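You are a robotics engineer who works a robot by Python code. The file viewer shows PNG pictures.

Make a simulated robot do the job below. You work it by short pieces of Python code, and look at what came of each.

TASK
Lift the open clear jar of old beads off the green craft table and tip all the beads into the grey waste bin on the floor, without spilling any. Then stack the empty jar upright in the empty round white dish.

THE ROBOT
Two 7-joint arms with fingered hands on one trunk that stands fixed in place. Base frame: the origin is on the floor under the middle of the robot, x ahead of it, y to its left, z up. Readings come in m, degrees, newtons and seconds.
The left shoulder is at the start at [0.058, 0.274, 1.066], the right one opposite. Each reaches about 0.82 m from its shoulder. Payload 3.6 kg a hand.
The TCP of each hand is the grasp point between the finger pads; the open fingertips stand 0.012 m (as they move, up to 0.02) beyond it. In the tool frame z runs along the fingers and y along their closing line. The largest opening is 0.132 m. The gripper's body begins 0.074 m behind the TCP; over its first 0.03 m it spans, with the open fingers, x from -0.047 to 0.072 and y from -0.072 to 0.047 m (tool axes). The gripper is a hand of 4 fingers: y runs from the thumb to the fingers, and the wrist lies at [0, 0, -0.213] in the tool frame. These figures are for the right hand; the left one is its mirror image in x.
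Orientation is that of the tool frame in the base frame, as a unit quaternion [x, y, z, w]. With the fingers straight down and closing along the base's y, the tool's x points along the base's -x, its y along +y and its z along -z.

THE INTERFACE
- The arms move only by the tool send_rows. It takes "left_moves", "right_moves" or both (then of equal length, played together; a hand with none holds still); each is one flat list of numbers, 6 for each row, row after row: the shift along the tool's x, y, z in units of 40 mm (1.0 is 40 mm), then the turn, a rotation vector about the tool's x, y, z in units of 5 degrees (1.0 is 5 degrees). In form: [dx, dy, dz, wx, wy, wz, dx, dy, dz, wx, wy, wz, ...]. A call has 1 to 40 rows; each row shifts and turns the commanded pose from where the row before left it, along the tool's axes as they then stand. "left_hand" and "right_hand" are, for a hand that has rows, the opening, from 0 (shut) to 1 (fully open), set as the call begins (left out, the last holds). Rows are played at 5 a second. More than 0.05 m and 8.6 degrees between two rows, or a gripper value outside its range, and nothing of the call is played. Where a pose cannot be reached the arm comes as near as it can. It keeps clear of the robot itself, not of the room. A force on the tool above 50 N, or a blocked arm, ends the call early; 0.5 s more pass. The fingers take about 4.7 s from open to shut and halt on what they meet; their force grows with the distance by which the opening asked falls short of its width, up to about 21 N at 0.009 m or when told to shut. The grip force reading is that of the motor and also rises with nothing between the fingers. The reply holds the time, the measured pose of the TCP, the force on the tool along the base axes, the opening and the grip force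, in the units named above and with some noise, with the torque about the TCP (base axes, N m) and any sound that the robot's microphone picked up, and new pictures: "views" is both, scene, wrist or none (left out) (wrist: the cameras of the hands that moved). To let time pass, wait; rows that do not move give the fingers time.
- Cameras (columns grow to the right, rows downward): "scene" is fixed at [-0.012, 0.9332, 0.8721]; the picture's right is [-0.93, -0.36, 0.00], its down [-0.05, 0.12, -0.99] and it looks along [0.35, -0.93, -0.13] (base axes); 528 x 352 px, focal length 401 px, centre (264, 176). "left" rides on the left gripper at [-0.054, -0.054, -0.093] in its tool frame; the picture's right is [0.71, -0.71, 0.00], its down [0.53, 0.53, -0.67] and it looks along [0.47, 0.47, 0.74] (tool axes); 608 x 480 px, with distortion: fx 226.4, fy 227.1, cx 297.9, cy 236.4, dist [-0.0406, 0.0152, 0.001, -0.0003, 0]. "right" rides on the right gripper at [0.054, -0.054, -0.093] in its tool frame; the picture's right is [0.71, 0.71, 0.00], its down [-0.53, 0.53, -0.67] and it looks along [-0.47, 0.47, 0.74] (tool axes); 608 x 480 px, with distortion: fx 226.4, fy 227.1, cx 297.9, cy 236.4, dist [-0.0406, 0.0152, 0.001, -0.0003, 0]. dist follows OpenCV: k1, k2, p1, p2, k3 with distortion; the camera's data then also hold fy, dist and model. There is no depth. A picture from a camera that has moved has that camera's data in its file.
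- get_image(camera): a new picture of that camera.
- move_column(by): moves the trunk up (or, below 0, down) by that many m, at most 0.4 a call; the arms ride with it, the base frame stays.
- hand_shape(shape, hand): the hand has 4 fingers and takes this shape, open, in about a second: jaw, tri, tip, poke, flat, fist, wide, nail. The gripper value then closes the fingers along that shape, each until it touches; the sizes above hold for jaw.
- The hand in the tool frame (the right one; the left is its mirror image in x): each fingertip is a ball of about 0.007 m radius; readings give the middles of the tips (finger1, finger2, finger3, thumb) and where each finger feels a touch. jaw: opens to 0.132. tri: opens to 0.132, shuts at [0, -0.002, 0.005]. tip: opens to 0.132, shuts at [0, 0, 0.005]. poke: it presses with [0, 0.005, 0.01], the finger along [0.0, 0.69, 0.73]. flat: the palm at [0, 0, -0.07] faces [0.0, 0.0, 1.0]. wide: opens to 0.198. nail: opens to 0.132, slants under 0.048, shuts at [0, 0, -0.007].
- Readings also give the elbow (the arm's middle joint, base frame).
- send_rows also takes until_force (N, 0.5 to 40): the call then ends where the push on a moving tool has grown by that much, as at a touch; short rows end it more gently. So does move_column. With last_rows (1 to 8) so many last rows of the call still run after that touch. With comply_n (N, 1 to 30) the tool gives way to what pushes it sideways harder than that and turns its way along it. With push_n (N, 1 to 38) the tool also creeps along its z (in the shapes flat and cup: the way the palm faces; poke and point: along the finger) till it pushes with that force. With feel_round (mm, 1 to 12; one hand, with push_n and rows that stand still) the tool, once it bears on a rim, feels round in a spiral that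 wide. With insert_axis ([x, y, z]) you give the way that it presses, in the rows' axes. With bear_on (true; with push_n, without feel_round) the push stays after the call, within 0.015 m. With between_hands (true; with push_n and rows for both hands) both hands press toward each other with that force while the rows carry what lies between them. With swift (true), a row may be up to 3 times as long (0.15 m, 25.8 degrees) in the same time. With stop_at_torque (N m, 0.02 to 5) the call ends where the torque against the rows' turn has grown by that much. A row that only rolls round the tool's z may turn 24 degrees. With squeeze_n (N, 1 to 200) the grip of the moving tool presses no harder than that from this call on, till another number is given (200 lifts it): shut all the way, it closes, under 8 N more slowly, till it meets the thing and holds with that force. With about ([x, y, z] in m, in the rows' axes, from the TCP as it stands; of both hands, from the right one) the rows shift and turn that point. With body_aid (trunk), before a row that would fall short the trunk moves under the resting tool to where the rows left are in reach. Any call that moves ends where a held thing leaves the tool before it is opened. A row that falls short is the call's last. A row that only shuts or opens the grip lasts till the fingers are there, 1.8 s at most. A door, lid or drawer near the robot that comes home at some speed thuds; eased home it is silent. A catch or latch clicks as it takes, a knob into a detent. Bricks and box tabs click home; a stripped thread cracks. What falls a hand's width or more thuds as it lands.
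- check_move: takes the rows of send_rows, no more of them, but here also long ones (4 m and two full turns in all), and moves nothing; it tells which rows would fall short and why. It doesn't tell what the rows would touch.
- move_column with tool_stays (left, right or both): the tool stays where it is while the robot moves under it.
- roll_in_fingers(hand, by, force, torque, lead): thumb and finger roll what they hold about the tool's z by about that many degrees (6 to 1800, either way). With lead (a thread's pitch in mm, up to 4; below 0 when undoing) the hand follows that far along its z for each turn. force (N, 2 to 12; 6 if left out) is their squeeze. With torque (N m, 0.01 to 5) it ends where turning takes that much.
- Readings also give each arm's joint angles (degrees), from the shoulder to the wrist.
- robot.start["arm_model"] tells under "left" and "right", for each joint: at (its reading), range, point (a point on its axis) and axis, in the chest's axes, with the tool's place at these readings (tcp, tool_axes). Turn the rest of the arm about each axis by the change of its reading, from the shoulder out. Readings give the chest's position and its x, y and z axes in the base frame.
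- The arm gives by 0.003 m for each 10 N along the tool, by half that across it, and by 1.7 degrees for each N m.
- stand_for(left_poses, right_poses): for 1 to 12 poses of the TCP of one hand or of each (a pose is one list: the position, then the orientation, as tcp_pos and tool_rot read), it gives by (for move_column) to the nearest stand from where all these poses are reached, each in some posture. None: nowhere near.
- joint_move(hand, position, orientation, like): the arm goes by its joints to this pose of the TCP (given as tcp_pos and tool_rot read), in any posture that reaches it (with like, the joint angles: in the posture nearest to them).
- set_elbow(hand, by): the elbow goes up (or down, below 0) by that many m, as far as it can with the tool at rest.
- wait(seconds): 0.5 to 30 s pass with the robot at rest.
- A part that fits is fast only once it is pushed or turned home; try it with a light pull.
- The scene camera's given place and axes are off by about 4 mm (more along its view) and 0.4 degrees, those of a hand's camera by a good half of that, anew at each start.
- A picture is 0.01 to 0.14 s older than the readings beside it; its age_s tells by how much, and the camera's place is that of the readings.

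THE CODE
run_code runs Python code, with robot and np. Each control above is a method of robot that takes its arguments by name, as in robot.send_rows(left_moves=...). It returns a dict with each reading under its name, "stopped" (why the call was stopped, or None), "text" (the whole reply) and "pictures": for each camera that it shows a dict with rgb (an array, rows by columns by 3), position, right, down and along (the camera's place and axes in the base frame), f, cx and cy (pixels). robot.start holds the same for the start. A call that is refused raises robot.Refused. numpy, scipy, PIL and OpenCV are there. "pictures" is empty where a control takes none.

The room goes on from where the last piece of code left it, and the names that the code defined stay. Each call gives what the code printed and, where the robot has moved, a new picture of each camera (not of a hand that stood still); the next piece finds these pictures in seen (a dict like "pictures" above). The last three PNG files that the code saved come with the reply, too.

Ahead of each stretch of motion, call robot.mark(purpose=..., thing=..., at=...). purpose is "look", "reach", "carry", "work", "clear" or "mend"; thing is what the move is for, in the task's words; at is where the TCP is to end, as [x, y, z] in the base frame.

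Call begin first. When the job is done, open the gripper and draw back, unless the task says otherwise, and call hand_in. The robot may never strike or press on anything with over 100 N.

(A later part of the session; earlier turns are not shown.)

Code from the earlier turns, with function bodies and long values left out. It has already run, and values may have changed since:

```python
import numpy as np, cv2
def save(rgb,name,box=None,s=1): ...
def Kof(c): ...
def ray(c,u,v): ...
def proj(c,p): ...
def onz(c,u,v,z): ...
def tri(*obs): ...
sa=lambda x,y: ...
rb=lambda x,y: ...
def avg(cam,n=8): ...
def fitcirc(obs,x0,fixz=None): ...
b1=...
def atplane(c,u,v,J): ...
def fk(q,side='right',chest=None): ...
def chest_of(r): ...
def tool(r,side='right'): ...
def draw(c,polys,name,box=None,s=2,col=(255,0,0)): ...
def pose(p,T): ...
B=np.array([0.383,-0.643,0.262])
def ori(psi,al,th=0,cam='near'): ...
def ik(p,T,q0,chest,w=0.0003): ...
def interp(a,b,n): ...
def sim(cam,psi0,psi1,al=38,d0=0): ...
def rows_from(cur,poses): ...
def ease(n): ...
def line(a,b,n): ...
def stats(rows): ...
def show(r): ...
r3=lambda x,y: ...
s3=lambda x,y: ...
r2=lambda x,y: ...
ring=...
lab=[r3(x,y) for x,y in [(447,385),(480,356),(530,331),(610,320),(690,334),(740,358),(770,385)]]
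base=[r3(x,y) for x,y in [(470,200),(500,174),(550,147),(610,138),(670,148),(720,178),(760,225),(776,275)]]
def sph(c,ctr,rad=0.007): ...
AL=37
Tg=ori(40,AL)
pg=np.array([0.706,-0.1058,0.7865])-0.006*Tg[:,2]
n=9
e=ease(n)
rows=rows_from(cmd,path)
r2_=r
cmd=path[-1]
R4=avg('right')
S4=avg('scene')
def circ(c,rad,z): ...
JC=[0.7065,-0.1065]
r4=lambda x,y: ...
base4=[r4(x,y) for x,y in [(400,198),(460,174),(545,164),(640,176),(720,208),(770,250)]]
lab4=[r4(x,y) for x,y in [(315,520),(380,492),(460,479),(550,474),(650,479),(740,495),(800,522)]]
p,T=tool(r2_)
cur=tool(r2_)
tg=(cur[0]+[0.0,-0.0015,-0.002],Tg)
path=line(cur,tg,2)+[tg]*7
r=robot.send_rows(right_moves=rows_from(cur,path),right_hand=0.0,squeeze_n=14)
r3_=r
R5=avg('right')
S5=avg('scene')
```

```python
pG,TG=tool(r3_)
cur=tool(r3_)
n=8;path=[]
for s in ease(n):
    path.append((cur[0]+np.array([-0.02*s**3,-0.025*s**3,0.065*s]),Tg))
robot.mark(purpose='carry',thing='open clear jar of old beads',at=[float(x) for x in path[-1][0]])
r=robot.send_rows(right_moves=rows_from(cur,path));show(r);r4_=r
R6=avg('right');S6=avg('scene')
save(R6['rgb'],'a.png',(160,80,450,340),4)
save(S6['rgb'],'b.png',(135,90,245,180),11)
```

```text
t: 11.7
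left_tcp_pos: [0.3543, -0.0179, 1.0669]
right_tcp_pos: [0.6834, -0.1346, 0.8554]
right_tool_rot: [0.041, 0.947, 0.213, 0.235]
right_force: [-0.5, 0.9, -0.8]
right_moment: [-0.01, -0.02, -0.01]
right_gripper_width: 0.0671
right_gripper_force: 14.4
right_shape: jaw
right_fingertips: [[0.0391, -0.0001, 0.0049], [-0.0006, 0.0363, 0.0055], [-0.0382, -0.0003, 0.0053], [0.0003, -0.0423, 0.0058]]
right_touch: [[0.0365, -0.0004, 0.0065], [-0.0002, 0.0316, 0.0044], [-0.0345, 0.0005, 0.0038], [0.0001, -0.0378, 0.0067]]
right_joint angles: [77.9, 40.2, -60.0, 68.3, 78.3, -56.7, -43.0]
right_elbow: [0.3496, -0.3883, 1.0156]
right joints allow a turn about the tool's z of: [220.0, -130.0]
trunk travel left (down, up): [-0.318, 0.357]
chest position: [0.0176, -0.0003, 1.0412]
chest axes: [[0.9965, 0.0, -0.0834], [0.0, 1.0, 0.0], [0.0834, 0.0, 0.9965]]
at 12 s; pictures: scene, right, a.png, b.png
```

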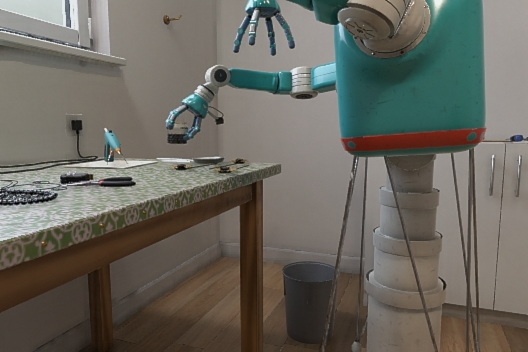

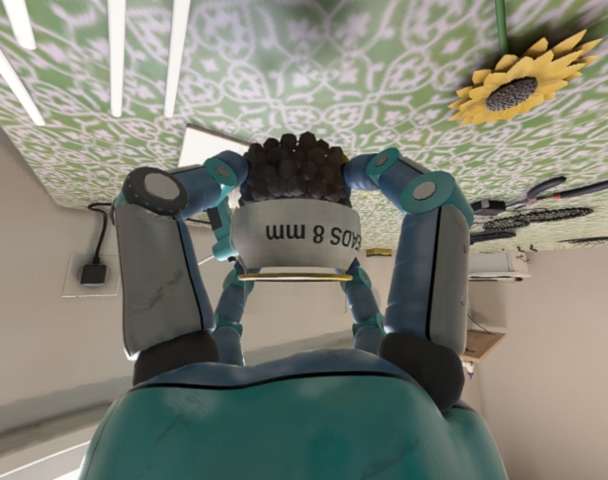

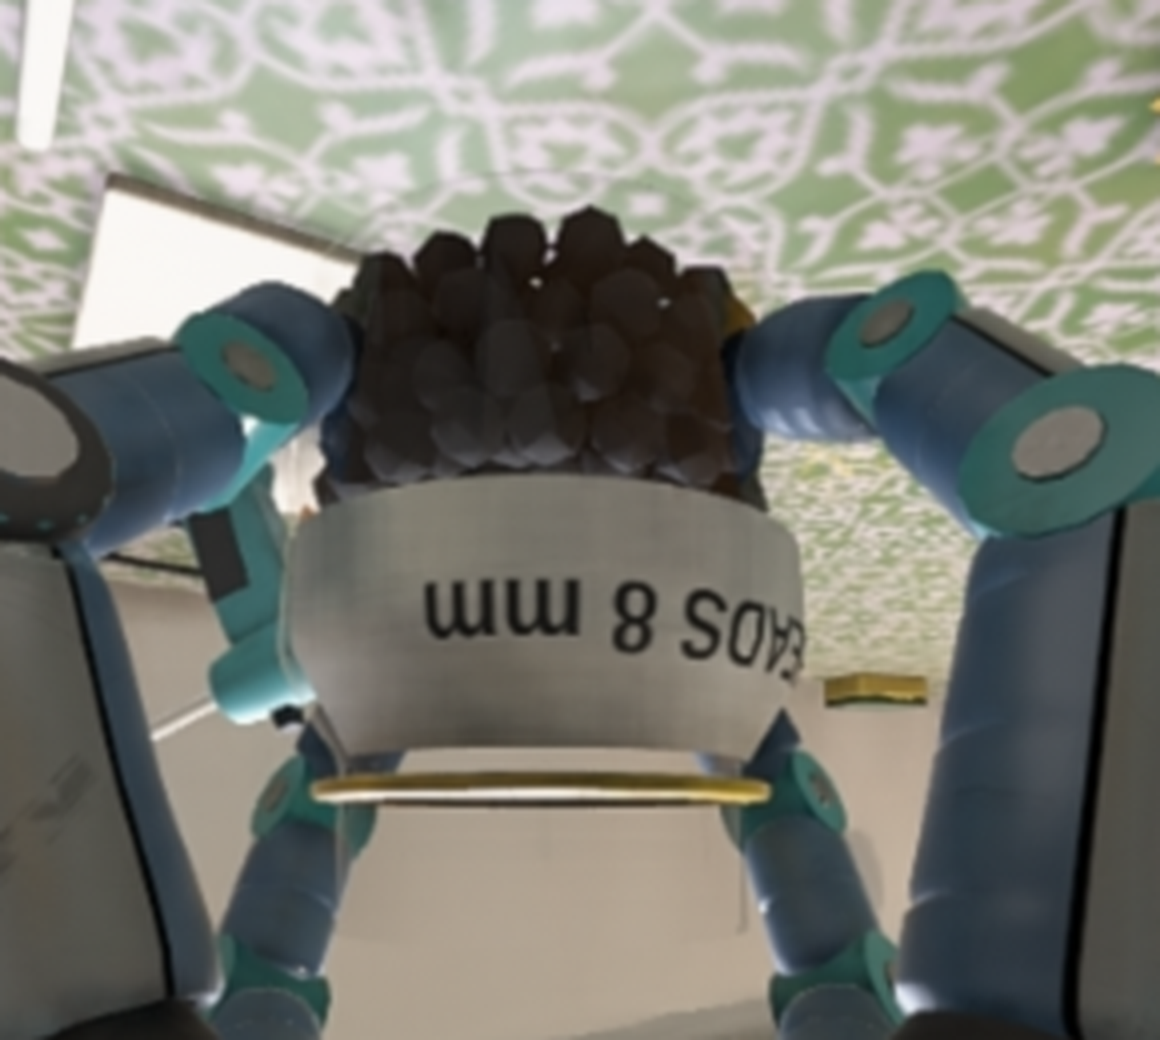

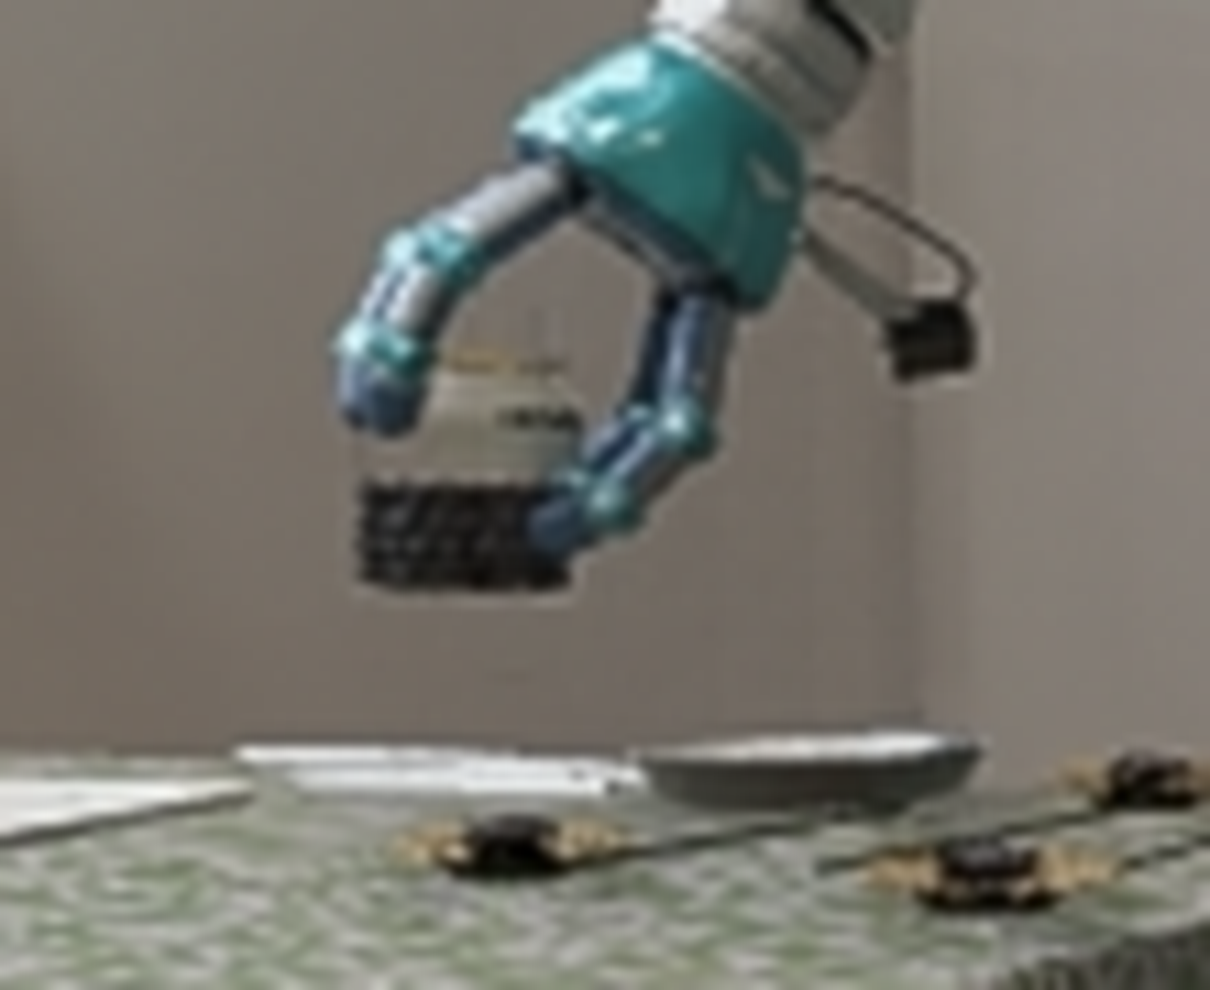

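```python
cur=tool(r4_);n=22
end=np.array([0.395,-0.60,0.78])
path=[]
for s in ease(n):
    pp=cur[0]+(end-cur[0])*s
    u=np.clip((s-0.5)/0.5,0,1)
    pp[2]=cur[0][2]+0.012*np.sin(np.pi*min(s/0.7,1))+(end[2]-cur[0][2])*u*u
    path.append((pp,ori(40+22*s,AL)))
rows=rows_from(cur,path)
lc=tool(r4_,'left');lrows=rows_from(lc,line(lc,(lc[0]+[-0.02,0,0.08],lc[1]),n))
print(stats(rows),robot.check_move(right_moves=rows,left_moves=lrows)['text'])
```

```text
(22, np.float64(0.0375), np.float64(1.5)) every row is in reach
left fingertips at the last pose, as now bent (base frame): [[0.406, -0.018, 1.144], [0.334, 0.056, 1.144], [0.26, -0.017, 1.144], [0.333, -0.09, 1.144]]
right fingertips at the last pose, as now bent (base frame): [[0.361, -0.604, 0.759], [0.382, -0.567, 0.791], [0.429, -0.591, 0.792], [0.41, -0.632, 0.758]]
at 12 s; pictures: scene
```

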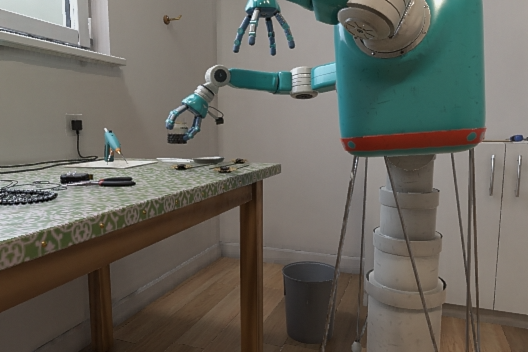

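```python
robot.mark(purpose='carry',thing='open clear jar of old beads',at=[float(x) for x in path[-1][0]])
r=robot.send_rows(right_moves=rows,left_moves=lrows);show(r);r5_=r
print(r['left_elbow'],r['left_joint angles'])
```

```text
t: 17.3
left_tcp_pos: [0.3325, -0.0175, 1.1487]
right_tcp_pos: [0.3931, -0.6008, 0.7792]
right_tool_rot: [-0.14, 0.938, 0.256, 0.186]
right_force: [0.6, 0.3, -2.5]
right_moment: [0.03, 0.03, -0.01]
right_gripper_width: 0.0671
right_gripper_force: 14.4
right_shape: jaw
right_fingertips: [[0.0391, -0.0001, 0.0049], [-0.0006, 0.0363, 0.0055], [-0.0382, -0.0003, 0.0053], [0.0003, -0.0423, 0.0058]]
right_touch: [[0.0354, -0.0004, 0.0068], [0.0008, 0.0318, 0.0046], [-0.0352, -0.0005, 0.0057], [0.0002, -0.0382, 0.0062]]
right_joint angles: [16.3, 94.3, -36.5, 69.1, 144.0, -68.4, -143.1]
right_elbow: [0.0918, -0.5893, 1.0527]
left joints allow a turn about the tool's z of: [170.0, -210.0]
right joints allow a turn about the tool's z of: [320.0, -30.0]
trunk travel left (down, up): [-0.318, 0.357]
chest position: [0.0172, -0.0005, 1.0409]
chest axes: [[0.9965, 0.0001, -0.0832], [-0.0001, 1.0, 0.0002], [0.0832, -0.0002, 0.9965]]
[0.2877, 0.2586, 1.28] [133.7, 31.7, -70.5, 80.7, -50.0, 103.1, -4.4]
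at 17 s; pictures: scene, right, left
```

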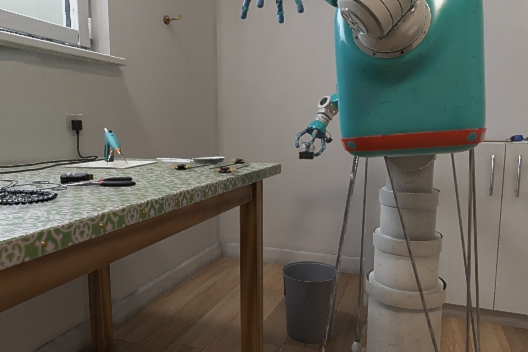

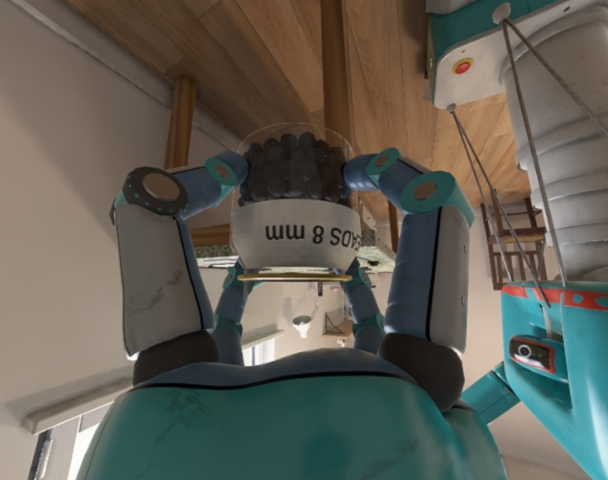

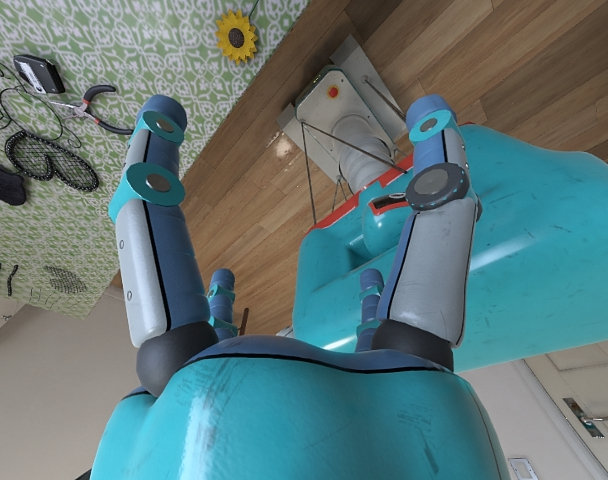

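```python
robot.mark(purpose='carry',thing='open clear jar of old beads',at=[0.393,-0.601,0.469])
r=robot.move_column(by=-0.31);show(r);r6_=r
print(r['left_force'],r['left_elbow'])
```

```text
t: 21.6
left_tcp_pos: [0.3334, -0.0174, 0.8395]
right_tcp_pos: [0.3935, -0.5996, 0.4705]
right_tool_rot: [-0.139, 0.938, 0.257, 0.188]
right_force: [-0.4, 0.3, -1.7]
right_moment: [-0.01, 0.02, 0.01]
right_gripper_width: 0.0672
right_gripper_force: 14.2
right_shape: jaw
right_fingertips: [[0.0391, -0.0001, 0.0049], [-0.0006, 0.0363, 0.0055], [-0.0382, -0.0003, 0.0053], [0.0003, -0.0423, 0.0058]]
right_touch: [[0.0358, 0.0004, 0.0046], [0.0003, 0.0319, 0.004], [-0.0355, 0.0, 0.0054], [0.0004, -0.0383, 0.0071]]
right_joint angles: [-7.8, 72.0, 37.1, 81.7, 113.4, -85.3, -129.6]
right_elbow: [0.0736, -0.5831, 0.6512]
trunk travel left (down, up): [-0.008, 0.667]
chest position: [0.0977, 0.0, 0.7312]
chest axes: [[0.8886, 0.0001, -0.4587], [-0.0001, 1.0, 0.0002], [0.4587, -0.0001, 0.8886]]
[-0.4, 0.4, -0.2] [0.397, 0.2336, 0.9242]
at 22 s; pictures: scene, right, left
```

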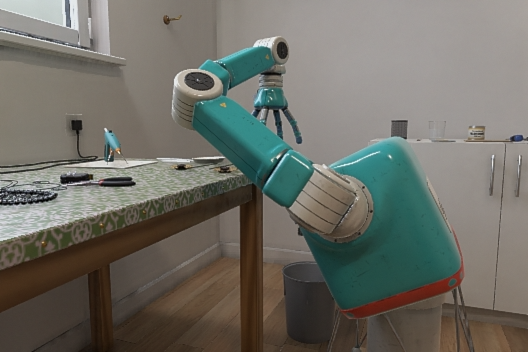

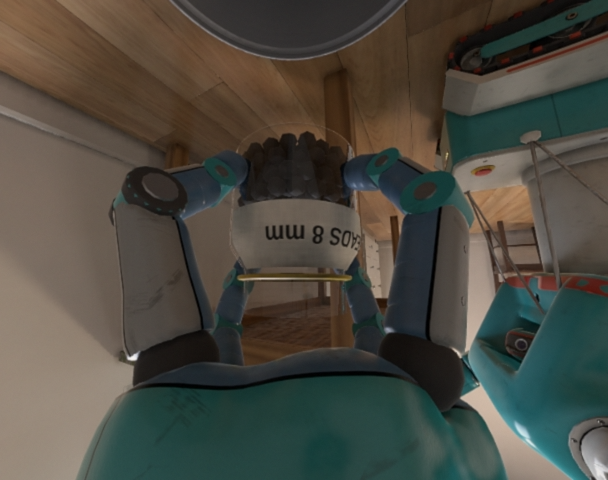

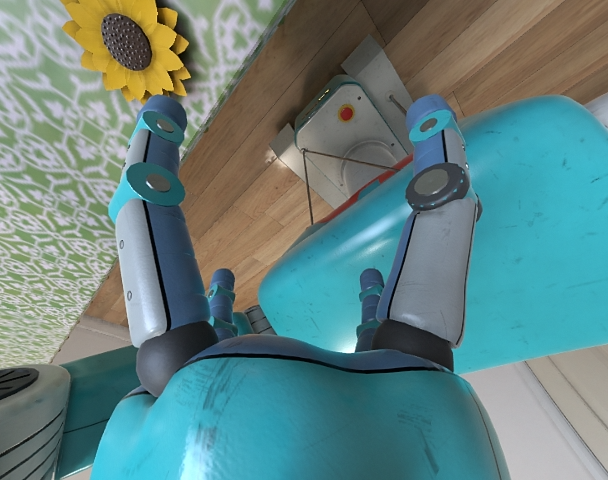

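```python
R7=avg('right')
ch=chest_of(r6_)
print(fk(r6_['right_joint angles'],'right',ch)[0])
draw(R7,[circ(B,.118,.258),circ(B,.118,.27)],'a.png',(150,0,430,100),4)
# jar in the tool frame
Jb=TG.T@(np.array([0.7035,-0.1085,0.7502])-pG);Ja=Tg.T@np.array([0,0,1.]);Jf=Tg.T@np.array([np.cos(np.radians(40)),np.sin(np.radians(40)),0]);Jl=np.cross(Ja,Jf)
LIP=Jb+0.084*Ja+0.023*Jf
print(Jb,LIP)
sp=[]
for a in np.linspace(0,2*np.pi,16,endpoint=False):
    for h,rad in [(0,.034),(.027,.034),(.054,.034),(.084,.026)]:
        sp.append(np.r_[Jb+h*Ja+rad*(np.cos(a)*Jf+np.sin(a)*Jl),0])
    for z,rad in [(-.07,.046),(-.085,.046),(-.10,.044),(-.114,.042),(-.13,.035),(-.145,.035),(-.16,.035),(-.175,.04),(-.19,.045)]:
        sp.append([rad*np.cos(a),rad*np.sin(a),z,0])
for u in [[1,0],[0,1],[-1,0],[0,-1]]:
    for rad,z in [(.04,.005),(.05,-.008),(.056,-.033),(.045,-.05)]: sp.append([u[0]*rad,u[1]*rad,z,.011])
sp.append([0.054,-0.054,-0.093,.025]);sp.append([0,0,-.213,.055]);sp=np.array(sp)
def clear(p,T,Bc,extra=None):
    P_=p+sp[:,:3]@T.T;rad=sp[:,3]
    if extra is not None: P_=np.vstack([P_,extra[:,:3]]);rad=np.r_[rad,extra[:,3]]
    rr=np.linalg.norm(P_[:,:2]-Bc[:2],axis=1);z=P_[:,2]
    zc=np.clip(z,0,Bc[2]);rw=0.094+(0.116-0.094)*zc/Bc[2]
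    d=np.hypot(rr-rw,z-zc)-rad-0.003
    return d.min(),int(d.argmin())
B=np.array([0.383,-0.643,0.27])
for th in [45,60,75,90,105,120,130,140,150,160]:
    out=[]
    for off in [0,-0.02,-0.04]:
        T=ori(110,AL,th);f=np.array([np.cos(np.radians(110)),np.sin(np.radians(110)),0])
        h=0.2
        while h>-0.03 and clear(B+off*f+[0,0,h]-T@LIP,T,B)[0]>0.018: h-=0.002
        out.append(round(h,3))
    print(th,out)
```

```text
[ 0.395  -0.5997  0.4726]
code4:28: RuntimeWarning: invalid value encountered in cast
  else: cv2.polylines(im,[np.round(uv*16).astype(np.int32)],False,col,1,cv2.LINE_AA,4)
[ 0.0181 -0.0172  0.0335] [-0.0307  0.0315 -0.0197]
45 [0.032, 0.058, 0.074]
60 [0.016, 0.048, 0.07]
75 [-0.008, 0.042, 0.052]
90 [-0.03, 0.028, 0.03]
105 [-0.03, 0.006, 0.008]
120 [-0.004, -0.006, 0.002]
130 [0.016, 0.018, 0.03]
140 [0.038, 0.044, 0.062]
150 [0.06, 0.082, 0.1]
160 [0.096, 0.124, 0.138]
at 22 s; pictures: a.png
```

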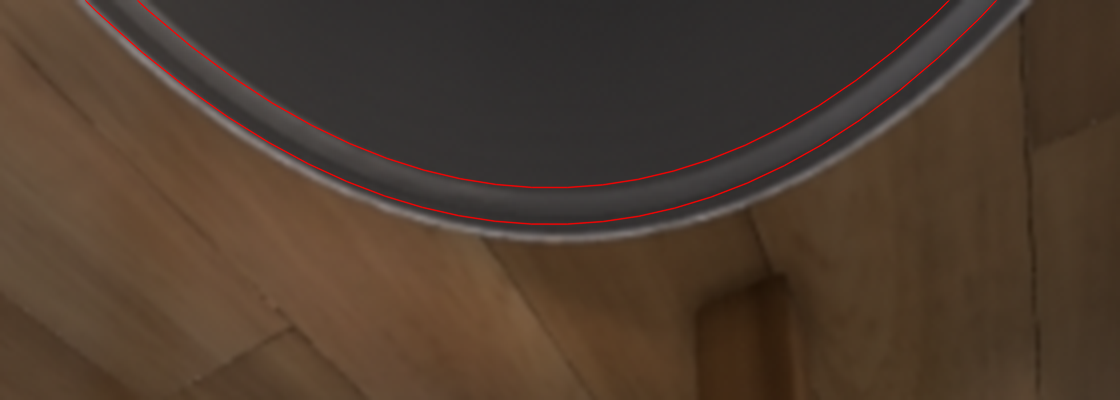

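```python
from scipy.interpolate import PchipInterpolator as PC
TH=[45,60,75,90,105,120,130,140,150,160]
Hh=PC(TH,[.07,.045,.028,.016,.010,.010,.022,.044,.070,.10])
Of=PC(TH,[.0,.0,.0,-.006,-.014,-.016,-.015,-.010,-.005,0.0])
def pourpose(th,psi1=112):
    psi=float(PC([45,60,75,90,160],[psi1-22,psi1-11,psi1-4,psi1,psi1])(th))
    T=ori(psi,AL,th);f=np.array([np.cos(np.radians(psi)),np.sin(np.radians(psi)),0])
    return B+Of(th)*f+[0,0,float(Hh(th))]-T@LIP,T
cur=tool(r6_)
pa=line(cur,pourpose(45),16)
pb=[pourpose(t) for t in np.arange(50,161,5)]
q=np.array(r6_['right_joint angles'])
for i,(pp,TT) in enumerate(pa+pb):
    q,e,ea=ik(pp,TT,q,ch);pts=fk(q,'right',ch)[2]
    ex=np.c_[np.linspace(pts[3],pts[5],8),np.full(8,.05)]
    if i%2: print(i,np.round(q),round(e,3),np.round(clear(pp,TT,B,ex)[0],3),'tcp',np.round(pp,3),'elb',np.round(pts[3],2),'wr',np.round(pts[5],2))
rows=rows_from(cur,pa+pb);print(stats(rows))
print(robot.check_move(right_moves=rows)['text'])
```

```text
1 [  -8.   72.   36.   82.  112.  -85. -131.] 0.0 0.154 tcp [ 0.393 -0.603  0.464] elb [ 0.08 -0.59  0.65] wr [ 0.34 -0.71  0.64]
3 [  -7.   74.   33.   81.  108.  -84. -134.] 0.0 0.141 tcp [ 0.392 -0.614  0.448] elb [ 0.08 -0.59  0.66] wr [ 0.35 -0.71  0.63]
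5 [  -5.   76.   28.   80.  103.  -81. -137.] 0.0 0.128 tcp [ 0.39  -0.628  0.425] elb [ 0.09 -0.59  0.66] wr [ 0.36 -0.7   0.62]
7 [  -3.   77.   22.   80.   96.  -78. -140.] 0.0 0.113 tcp [ 0.389 -0.644  0.399] elb [ 0.1  -0.59  0.66] wr [ 0.37 -0.69  0.6 ]
9 [  -1.   78.   15.   80.   88.  -74. -142.] 0.0 0.087 tcp [ 0.387 -0.661  0.372] elb [ 0.11 -0.59  0.66] wr [ 0.37 -0.68  0.58]
11 [   2.   78.    9.   80.   81.  -70. -142.] 0.0 0.063 tcp [ 0.385 -0.675  0.349] elb [ 0.12 -0.59  0.66] wr [ 0.38 -0.67  0.56]
13 [   4.   78.    5.   80.   75.  -68. -142.] 0.0 0.046 tcp [ 0.384 -0.685  0.333] elb [ 0.12 -0.59  0.65] wr [ 0.38 -0.66  0.54]
15 [   5.   78.    3.   80.   72.  -67. -141.] 0.0 0.04 tcp [ 0.384 -0.689  0.327] elb [ 0.13 -0.59  0.65] wr [ 0.38 -0.66  0.54]
17 [   5.   78.   -1.   86.   59.  -63. -136.] 0.0 0.033 tcp [ 0.39  -0.69   0.317] elb [ 0.12 -0.59  0.65] wr [ 0.38 -0.63  0.52]
19 [   4.   76.   -4.   92.   43.  -62. -129.] 0.0 0.029 tcp [ 0.395 -0.69   0.312] elb [ 0.12 -0.58  0.64] wr [ 0.37 -0.59  0.5 ]
21 [   3.   74.   -7.   96.   25.  -63. -122.] 0.0 0.028 tcp [ 0.398 -0.687  0.31 ] elb [ 0.11 -0.58  0.63] wr [ 0.36 -0.56  0.48]
23 [   3.   70.  -10.   98.    9.  -65. -116.] 0.0 0.025 tcp [ 0.401 -0.687  0.309] elb [ 0.1  -0.57  0.61] wr [ 0.34 -0.54  0.45]
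25 [   5.   66.  -13.   97.   -7.  -70. -111.] 0.0 0.021 tcp [ 0.402 -0.688  0.31 ] elb [ 0.1  -0.56  0.58] wr [ 0.33 -0.52  0.42]
27 [   7.   61.  -17.   95.  -20.  -74. -106.] 0.0 0.025 tcp [ 0.402 -0.688  0.313] elb [ 0.1  -0.55  0.56] wr [ 0.33 -0.5   0.39]
29 [   9.   58.  -21.   91.  -33.  -80. -101.] 0.0 0.038 tcp [ 0.4   -0.684  0.319] elb [ 0.1  -0.54  0.54] wr [ 0.32 -0.49  0.36]
31 [ 12.  54. -25.  86. -44. -86. -98.] 0.0 0.025 tcp [ 0.397 -0.677  0.327] elb [ 0.1  -0.53  0.53] wr [ 0.32 -0.48  0.33]
33 [ 13.  53. -27.  84. -52. -92. -96.] 0.0 0.021 tcp [ 0.393 -0.667  0.348] elb [ 0.11 -0.52  0.52] wr [ 0.31 -0.47  0.32]
35 [  14.   52.  -29.   82.  -60. -100.  -95.] 0.0 0.022 tcp [ 0.388 -0.655  0.374] elb [ 0.11 -0.51  0.51] wr [ 0.31 -0.47  0.31]
37 [  15.   51.  -29.   80.  -69. -105.  -96.] 0.0 0.022 tcp [ 0.383 -0.642  0.403] elb [ 0.11 -0.51  0.51] wr [ 0.31 -0.47  0.3 ]
(39, np.float64(0.0165), np.float64(6.49))
every row is in reach
right fingertips at the last pose, as now bent (base frame): [[0.352, -0.637, 0.443], [0.365, -0.663, 0.398], [0.414, -0.644, 0.397], [0.405, -0.614, 0.445]]
at 22 s; pictures: scene
```

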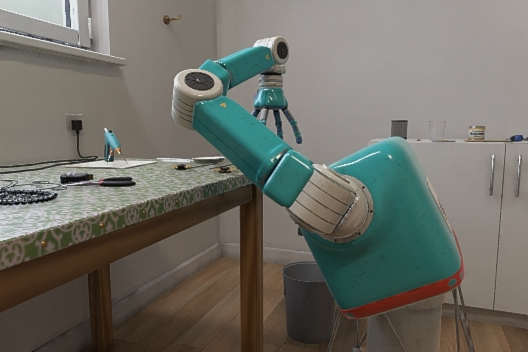

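```python
robot.mark(purpose='carry',thing='open clear jar of old beads',at=[float(x) for x in pa[-1][0]])
r=robot.send_rows(right_moves=rows_from(cur,pa));show(r);r7_=r
R8=avg('right')
def front(c,pts):
    d=pts-c['position'];return pts[(d@c['along'])/np.linalg.norm(d,axis=1)>0.45]
draw(R8,[front(R8,circ(B,.118,.27)),front(R8,circ(B,.092,.005))],'a.png',None,2)
```

```text
t: 25.3
left_tcp_pos: [0.3344, -0.0169, 0.8383]
right_tcp_pos: [0.3838, -0.6902, 0.3243]
right_tool_rot: [-0.382, 0.922, -0.066, -0.025]
right_force: [-0.4, -1.3, -0.8]
right_moment: [0.01, -0.03, -0.01]
right_gripper_width: 0.0659
right_gripper_force: 14.0
right_shape: jaw
right_fingertips: [[0.0391, -0.0001, 0.0049], [-0.0006, 0.0363, 0.0055], [-0.0382, -0.0003, 0.0053], [0.0003, -0.0423, 0.0058]]
right_touch: [[0.0354, 0.0006, 0.0071], [-0.0006, 0.0322, 0.0051], [-0.0341, 0.0007, 0.0053], [0.0001, -0.0385, 0.0075]]
right_joint angles: [5.2, 77.4, 3.1, 79.7, 72.1, -67.3, -141.6]
right_elbow: [0.1287, -0.5884, 0.6483]
right joints allow a turn about the tool's z of: [360.0, -30.0]
trunk travel left (down, up): [-0.008, 0.667]
chest position: [0.0977, 0.0, 0.7311]
chest axes: [[0.8885, 0.0001, -0.4588], [0.0, 1.0, 0.0002], [0.4588, -0.0002, 0.8885]]
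at 25 s; pictures: scene, right, a.png
```

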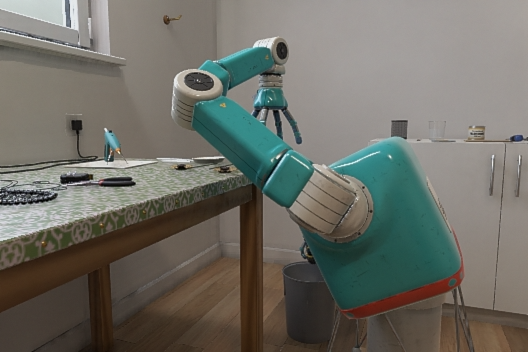

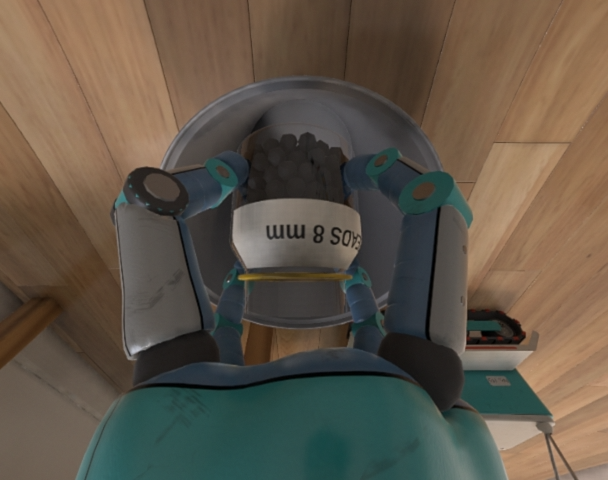

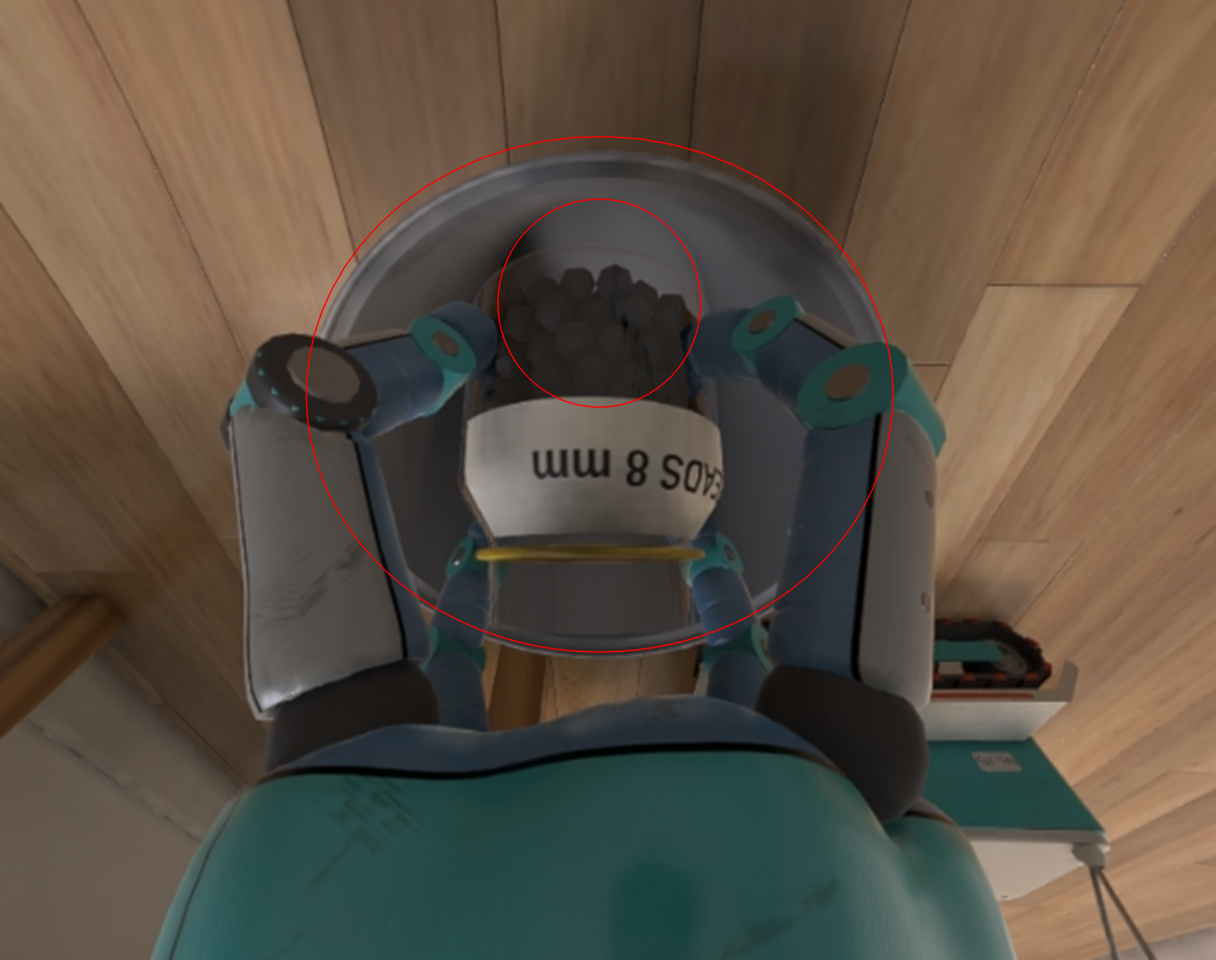

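```python
o8=[(R8,x/2-.5,y/2-.5) for x,y in [(325,325),(360,265),(420,208),(510,164),(600,152),(690,162),(780,200),(845,262),(880,325),(540,654),(600,658),(660,653),(425,605),(765,608)]]
o7=[(R7,150+x/4-.5,y/4-.5) for x,y in [(78,2),(200,107),(330,187),(450,230),(560,243),(700,222),(850,155),(950,85),(1030,5)]]
print(fitcirc(o8+o7,[.383,-.64,.27,.118]));print(fitcirc(o8+o7+b1,[.383,-.64,.27,.118]))
```

```text
(array([ 0.3818, -0.6373,  0.2683,  0.1203]), array([ 0.01, -0.53, -0.54,  0.01, -0.61,  0.12,  1.11,  0.22,  0.06,  1.12,  0.34,  0.44, -0.44, -2.5 ,  0.96,  0.32,  0.2 ,  0.18,  0.04, -0.48, -0.37,
        0.41, -0.09]))
(array([ 0.3817, -0.6389,  0.2714,  0.1185]), array([-0.05, -0.43, -0.32,  0.28, -0.37,  0.24,  1.04, -0.09, -0.44,  0.48, -0.31, -0.25, -1.03, -3.25,  0.75,  0.28,  0.35,  0.5 ,  0.51,  0.18,  0.45,
        1.33,  0.9 , -0.54,  0.06,  0.09, -0.42, -0.88, -1.11, -1.08, -1.1 , -0.76, -0.25, -0.17]))
at 25 s; pictures: none, as the robot has not moved
```

```python
B=np.array([0.382,-0.638,0.271])
cur=tool(r7_)
ths=PC([0,3,10,38,40],[45,51,74,124,126])(np.arange(1,41))
pb=[pourpose(t) for t in ths]
rows=rows_from(cur,pb);print(stats(rows))
robot.mark(purpose='work',thing='tip the beads into the grey waste bin',at=[float(x) for x in pb[-1][0]])
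r=robot.send_rows(right_moves=rows);show(r);r8_=r
R9=avg('right')
save(np.clip(255*(R9['rgb']/255)**0.7,0,255),'a.png',(110,80,500,420),3.2)
```

```text
(40, np.float64(0.0057), np.float64(4.21))
t: 33.8
left_tcp_pos: [0.3344, -0.0169, 0.8382]
right_tcp_pos: [0.3968, -0.6696, 0.3319]
right_tool_rot: [0.395, -0.594, 0.687, 0.142]
right_force: [0.2, 1.1, -0.9]
right_moment: [-0.04, 0.01, -0.01]
right_gripper_width: 0.0659
right_gripper_force: 13.7
right_shape: jaw
right_fingertips: [[0.0391, -0.0001, 0.0049], [-0.0006, 0.0363, 0.0055], [-0.0382, -0.0003, 0.0053], [0.0003, -0.0423, 0.0058]]
right_touch: [[0.0362, 0.0001, 0.0075], [0.0, 0.0332, 0.005], [-0.0348, 0.0006, 0.005], [0.0, -0.0378, 0.0069]]
right_joint angles: [12.5, 56.1, -27.5, 87.9, -42.5, -88.9, -97.2]
right_elbow: [0.1102, -0.5319, 0.5314]
right joints allow a turn about the tool's z of: [290.0, -130.0]
trunk travel left (down, up): [-0.008, 0.667]
chest position: [0.0976, 0.0, 0.7311]
chest axes: [[0.8885, 0.0, -0.4588], [0.0, 1.0, 0.0001], [0.4588, -0.0001, 0.8885]]
at 34 s; pictures: scene, right, a.png
```

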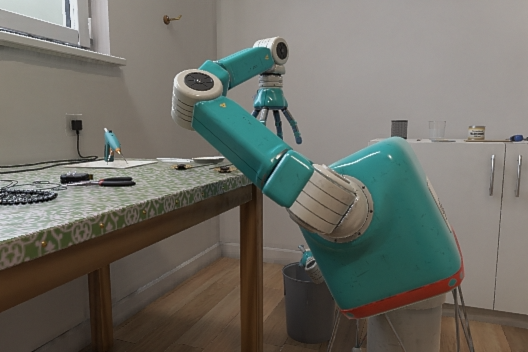

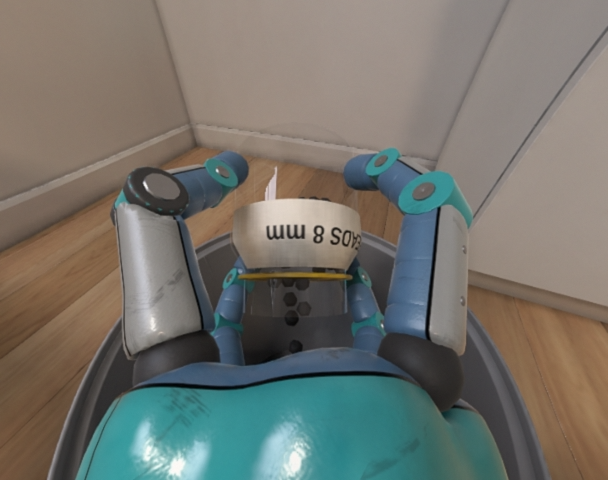

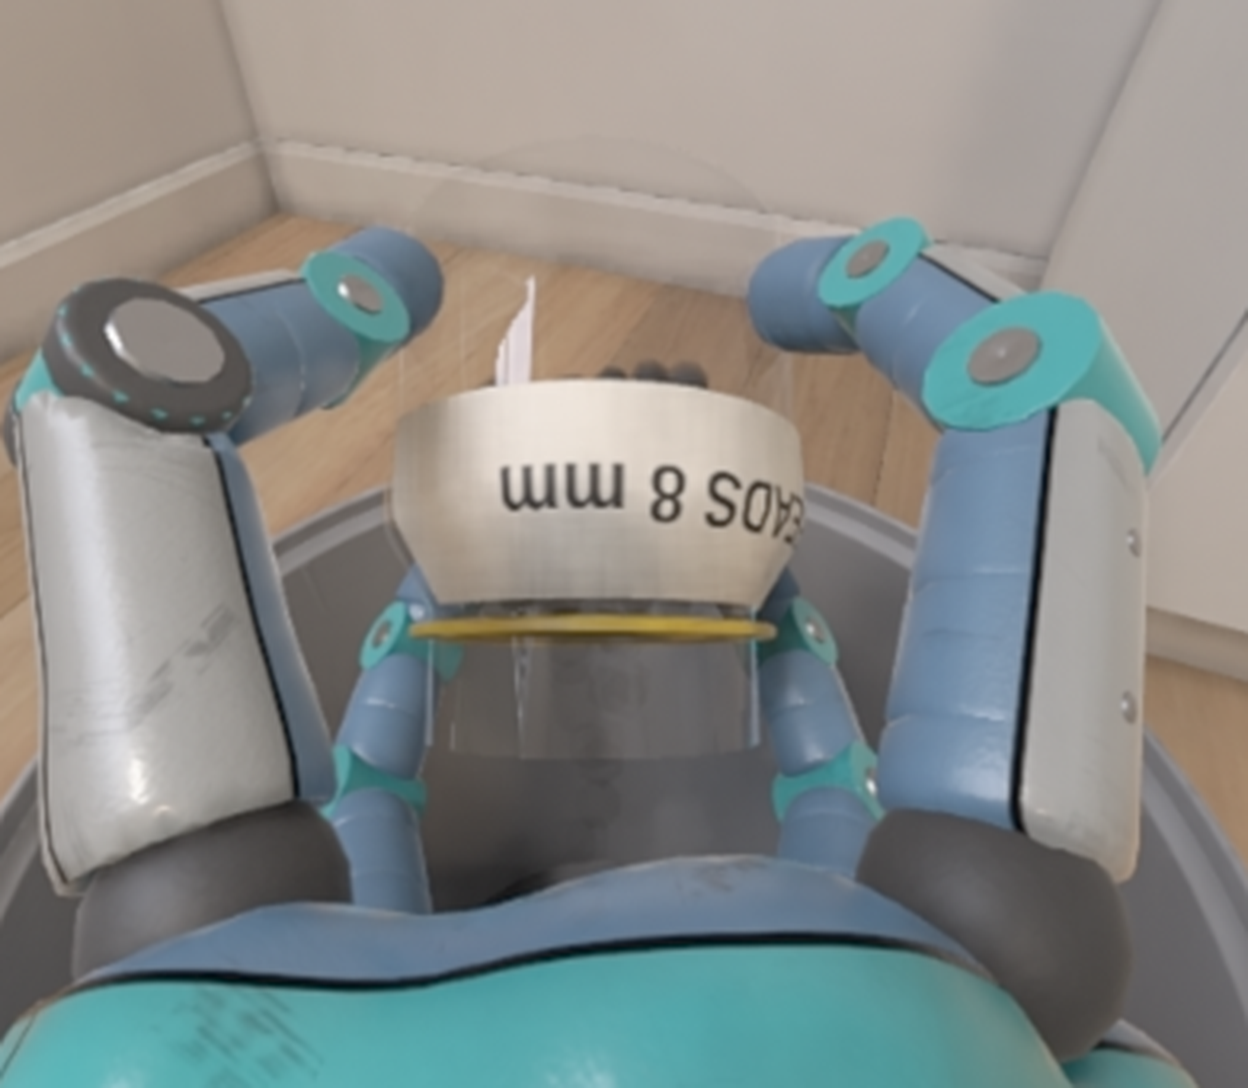

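```python
cur=tool(r8_)
ths=PC([0,3,30,34],[126,128,158,160])(np.arange(1,35))
pb=[pourpose(t) for t in ths];pb+=[pb[-1]]*6
rows=rows_from(cur,pb);print(stats(rows))
c=robot.check_move(right_moves=rows);print(c['text'])
if 'every row' in c['text']:
    robot.mark(purpose='work',thing='tip the beads into the grey waste bin',at=[float(x) for x in pb[-1][0]])
    r=robot.send_rows(right_moves=rows);show(r);r9_=r
    R9=avg('right',4);S9=avg('scene',4)
    save(np.clip(255*(R9['rgb']/255)**0.7,0,255),'a.png',(110,80,500,420),3.2)
    save(np.clip(255*(S9['rgb']/255)**0.7,0,255),'b.png',(250,210,370,352),7)
```

```text
(40, np.float64(0.0039), np.float64(1.32))
every row is in reach
right fingertips at the last pose, as now bent (base frame): [[0.35, -0.633, 0.444], [0.363, -0.658, 0.4], [0.412, -0.639, 0.399], [0.403, -0.61, 0.446]]
t: 43.4
left_tcp_pos: [0.3344, -0.0169, 0.8382]
right_tcp_pos: [0.3804, -0.6319, 0.4182]
right_tool_rot: [0.264, -0.398, 0.861, 0.174]
right_force: [-0.1, 0.2, 0.0]
right_mean force: [0.34, 0.3, -0.41]
right_moment: [0.03, 0.0, -0.02]
right_gripper_width: 0.0659
right_gripper_force: 13.9
right_shape: jaw
right_fingertips: [[0.0391, -0.0001, 0.0049], [-0.0006, 0.0363, 0.0055], [-0.0382, -0.0003, 0.0053], [0.0003, -0.0423, 0.0058]]
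right_touch: [[0.0359, -0.0013, 0.0072], [0.0, 0.0319, 0.0048], [-0.0353, -0.0007, 0.0049], [-0.0008, -0.0376, 0.0074]]
right_joint angles: [11.1, 42.9, -16.0, 80.1, -83.5, -99.2, -99.5]
right_elbow: [0.0905, -0.4864, 0.4849]
right joints allow a turn about the tool's z of: [270.0, -70.0]
trunk travel left (down, up): [-0.008, 0.667]
chest position: [0.0975, 0.0, 0.7313]
chest axes: [[0.8887, 0.0, -0.4584], [0.0, 1.0, 0.0001], [0.4584, -0.0001, 0.8887]]
at 43 s; pictures: scene, right, a.png, b.png
```

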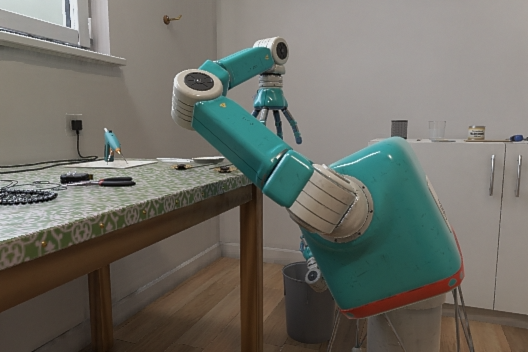

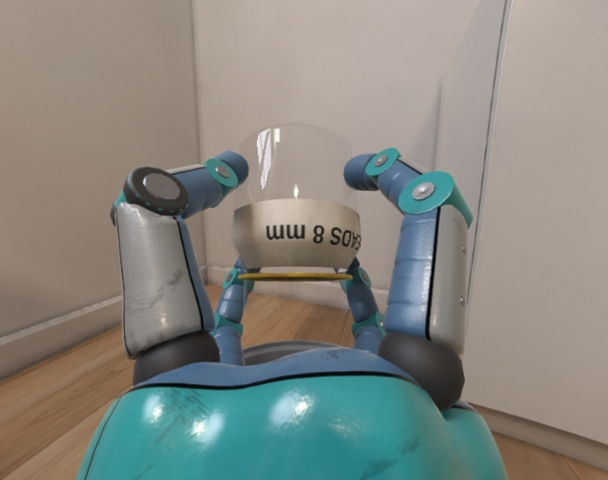

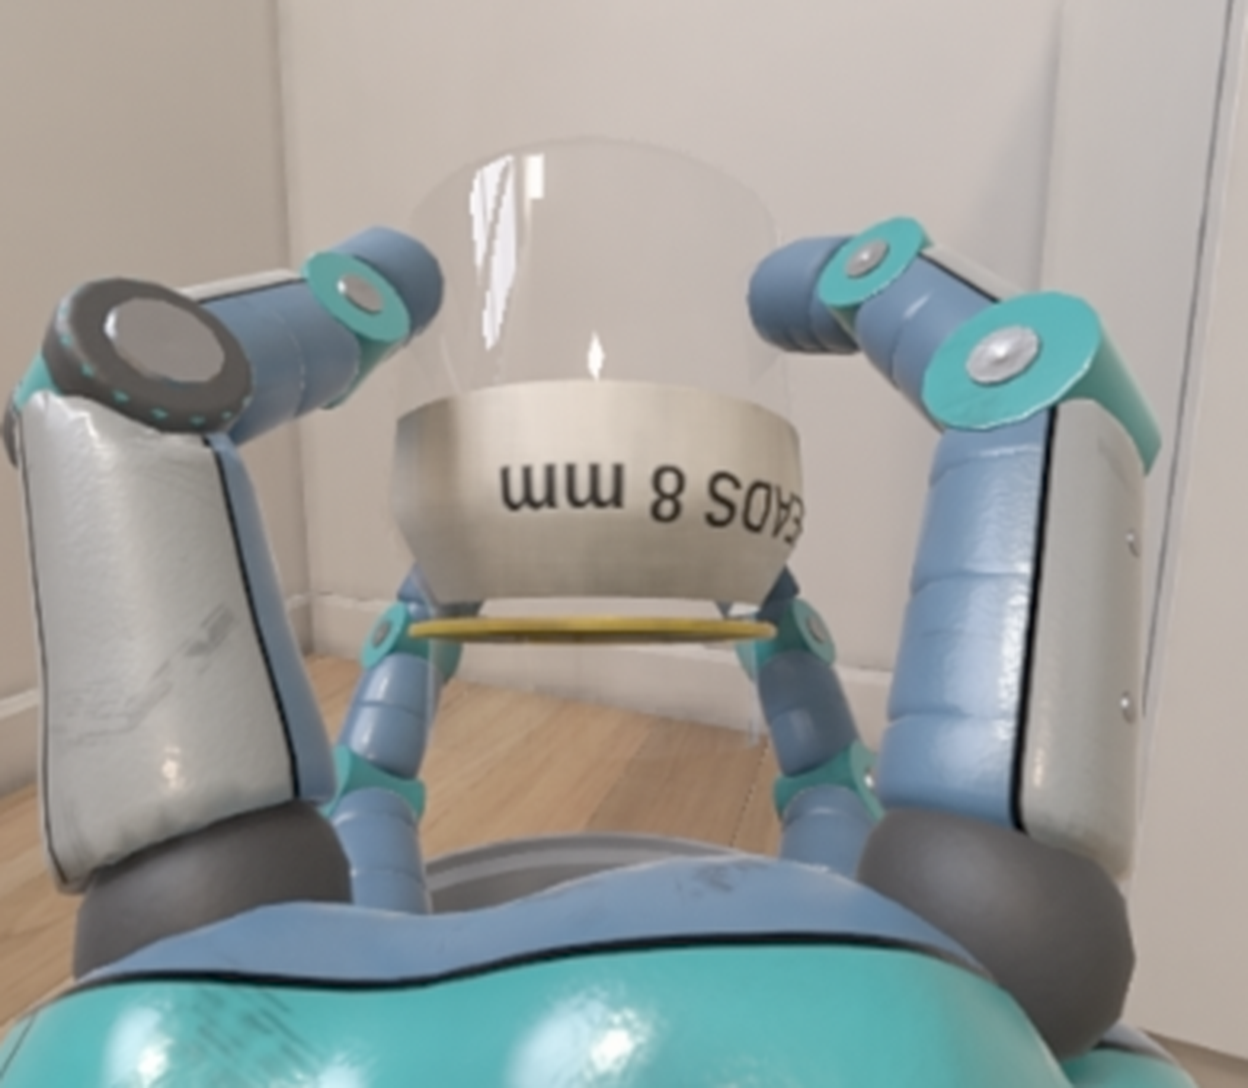

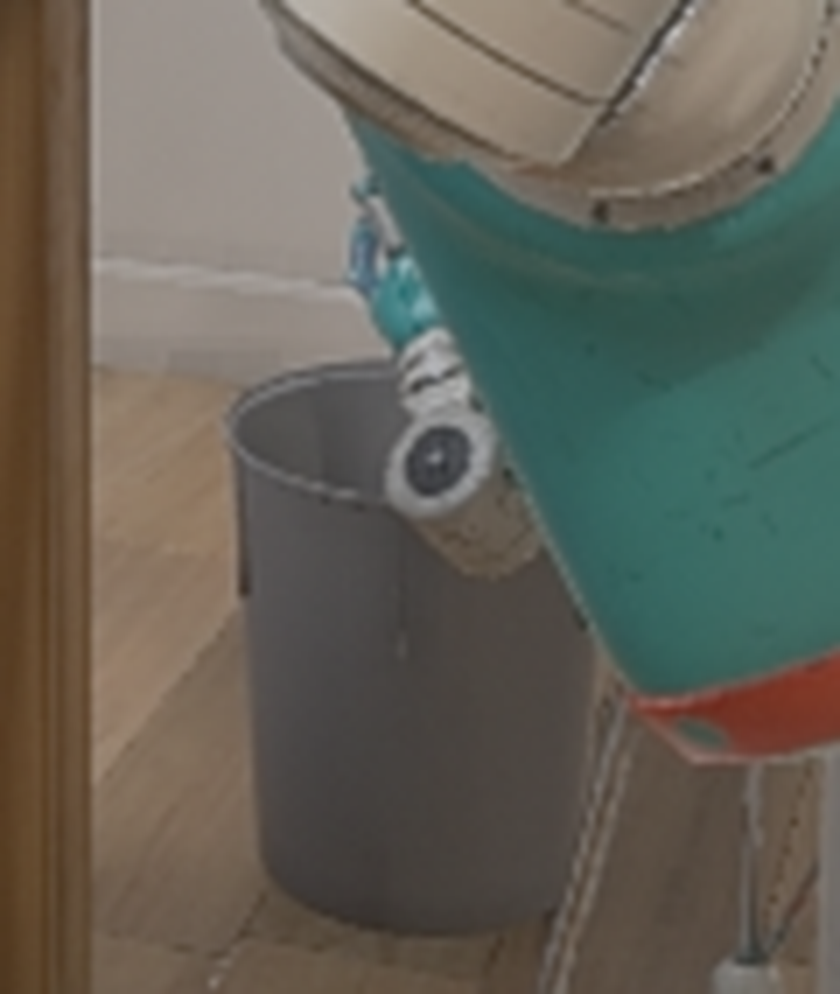

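```python
cur=tool(r9_);n=24
end=np.array([0.39,-0.615,0.475])
path=[]
for s in ease(n):
    th=160+(38-160)*s
    psi=float(PC([38,60,75,90,160],[84,100,108,112,112])(th))
    path.append((cur[0]+(end-cur[0])*s,ori(psi,AL,th)))
rows=rows_from(cur,path);print(stats(rows),min(clear(p_,T_,B)[0] for p_,T_ in path))
c=robot.check_move(right_moves=rows);print(c['text'])
if 'every row' in c['text']:
    robot.mark(purpose='carry',thing='empty jar',at=[float(x) for x in end])
    r=robot.send_rows(right_moves=rows);show(r);r10_=r
    R10=avg('right',6)
    save(np.clip(255*(R10['rgb']/255)**0.7,0,255),'a.png',None,2.2)
    save(np.clip(255*(R10['rgb']/255)**0.6,0,255),'b.png',(190,0,410,220),5)
```

```text
(24, np.float64(0.0037), np.float64(7.7)) 0.019741924024218923
every row is in reach
right fingertips at the last pose, as now bent (base frame): [[0.359, -0.64, 0.471], [0.367, -0.588, 0.47], [0.419, -0.592, 0.47], [0.416, -0.648, 0.471]]
t: 48.6
left_tcp_pos: [0.3345, -0.0169, 0.838]
right_tcp_pos: [0.3896, -0.6143, 0.476]
right_tool_rot: [-0.334, 0.942, -0.008, -0.002]
right_force: [-0.1, 0.5, -0.1]
right_moment: [-0.01, 0.0, 0.03]
right_gripper_width: 0.0659
right_gripper_force: 13.7
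right_shape: jaw
right_fingertips: [[0.0391, -0.0001, 0.0049], [-0.0006, 0.0363, 0.0055], [-0.0382, -0.0003, 0.0053], [0.0003, -0.0423, 0.0058]]
right_touch: [[0.0361, -0.0002, 0.0074], [-0.0004, 0.0317, 0.0043], [-0.0333, 0.0004, 0.0048], [-0.0012, -0.0375, 0.0066]]
right_joint angles: [-1.3, 74.9, 35.1, 100.4, 77.1, -97.9, -128.0]
right_elbow: [0.1024, -0.5902, 0.655]
right joints allow a turn about the tool's z of: [300.0, -40.0]
trunk travel left (down, up): [-0.008, 0.667]
chest position: [0.0977, 0.0, 0.7311]
chest axes: [[0.8886, 0.0001, -0.4588], [0.0, 1.0, 0.0002], [0.4588, -0.0001, 0.8886]]
at 49 s; pictures: scene, right, a.png, b.png
```

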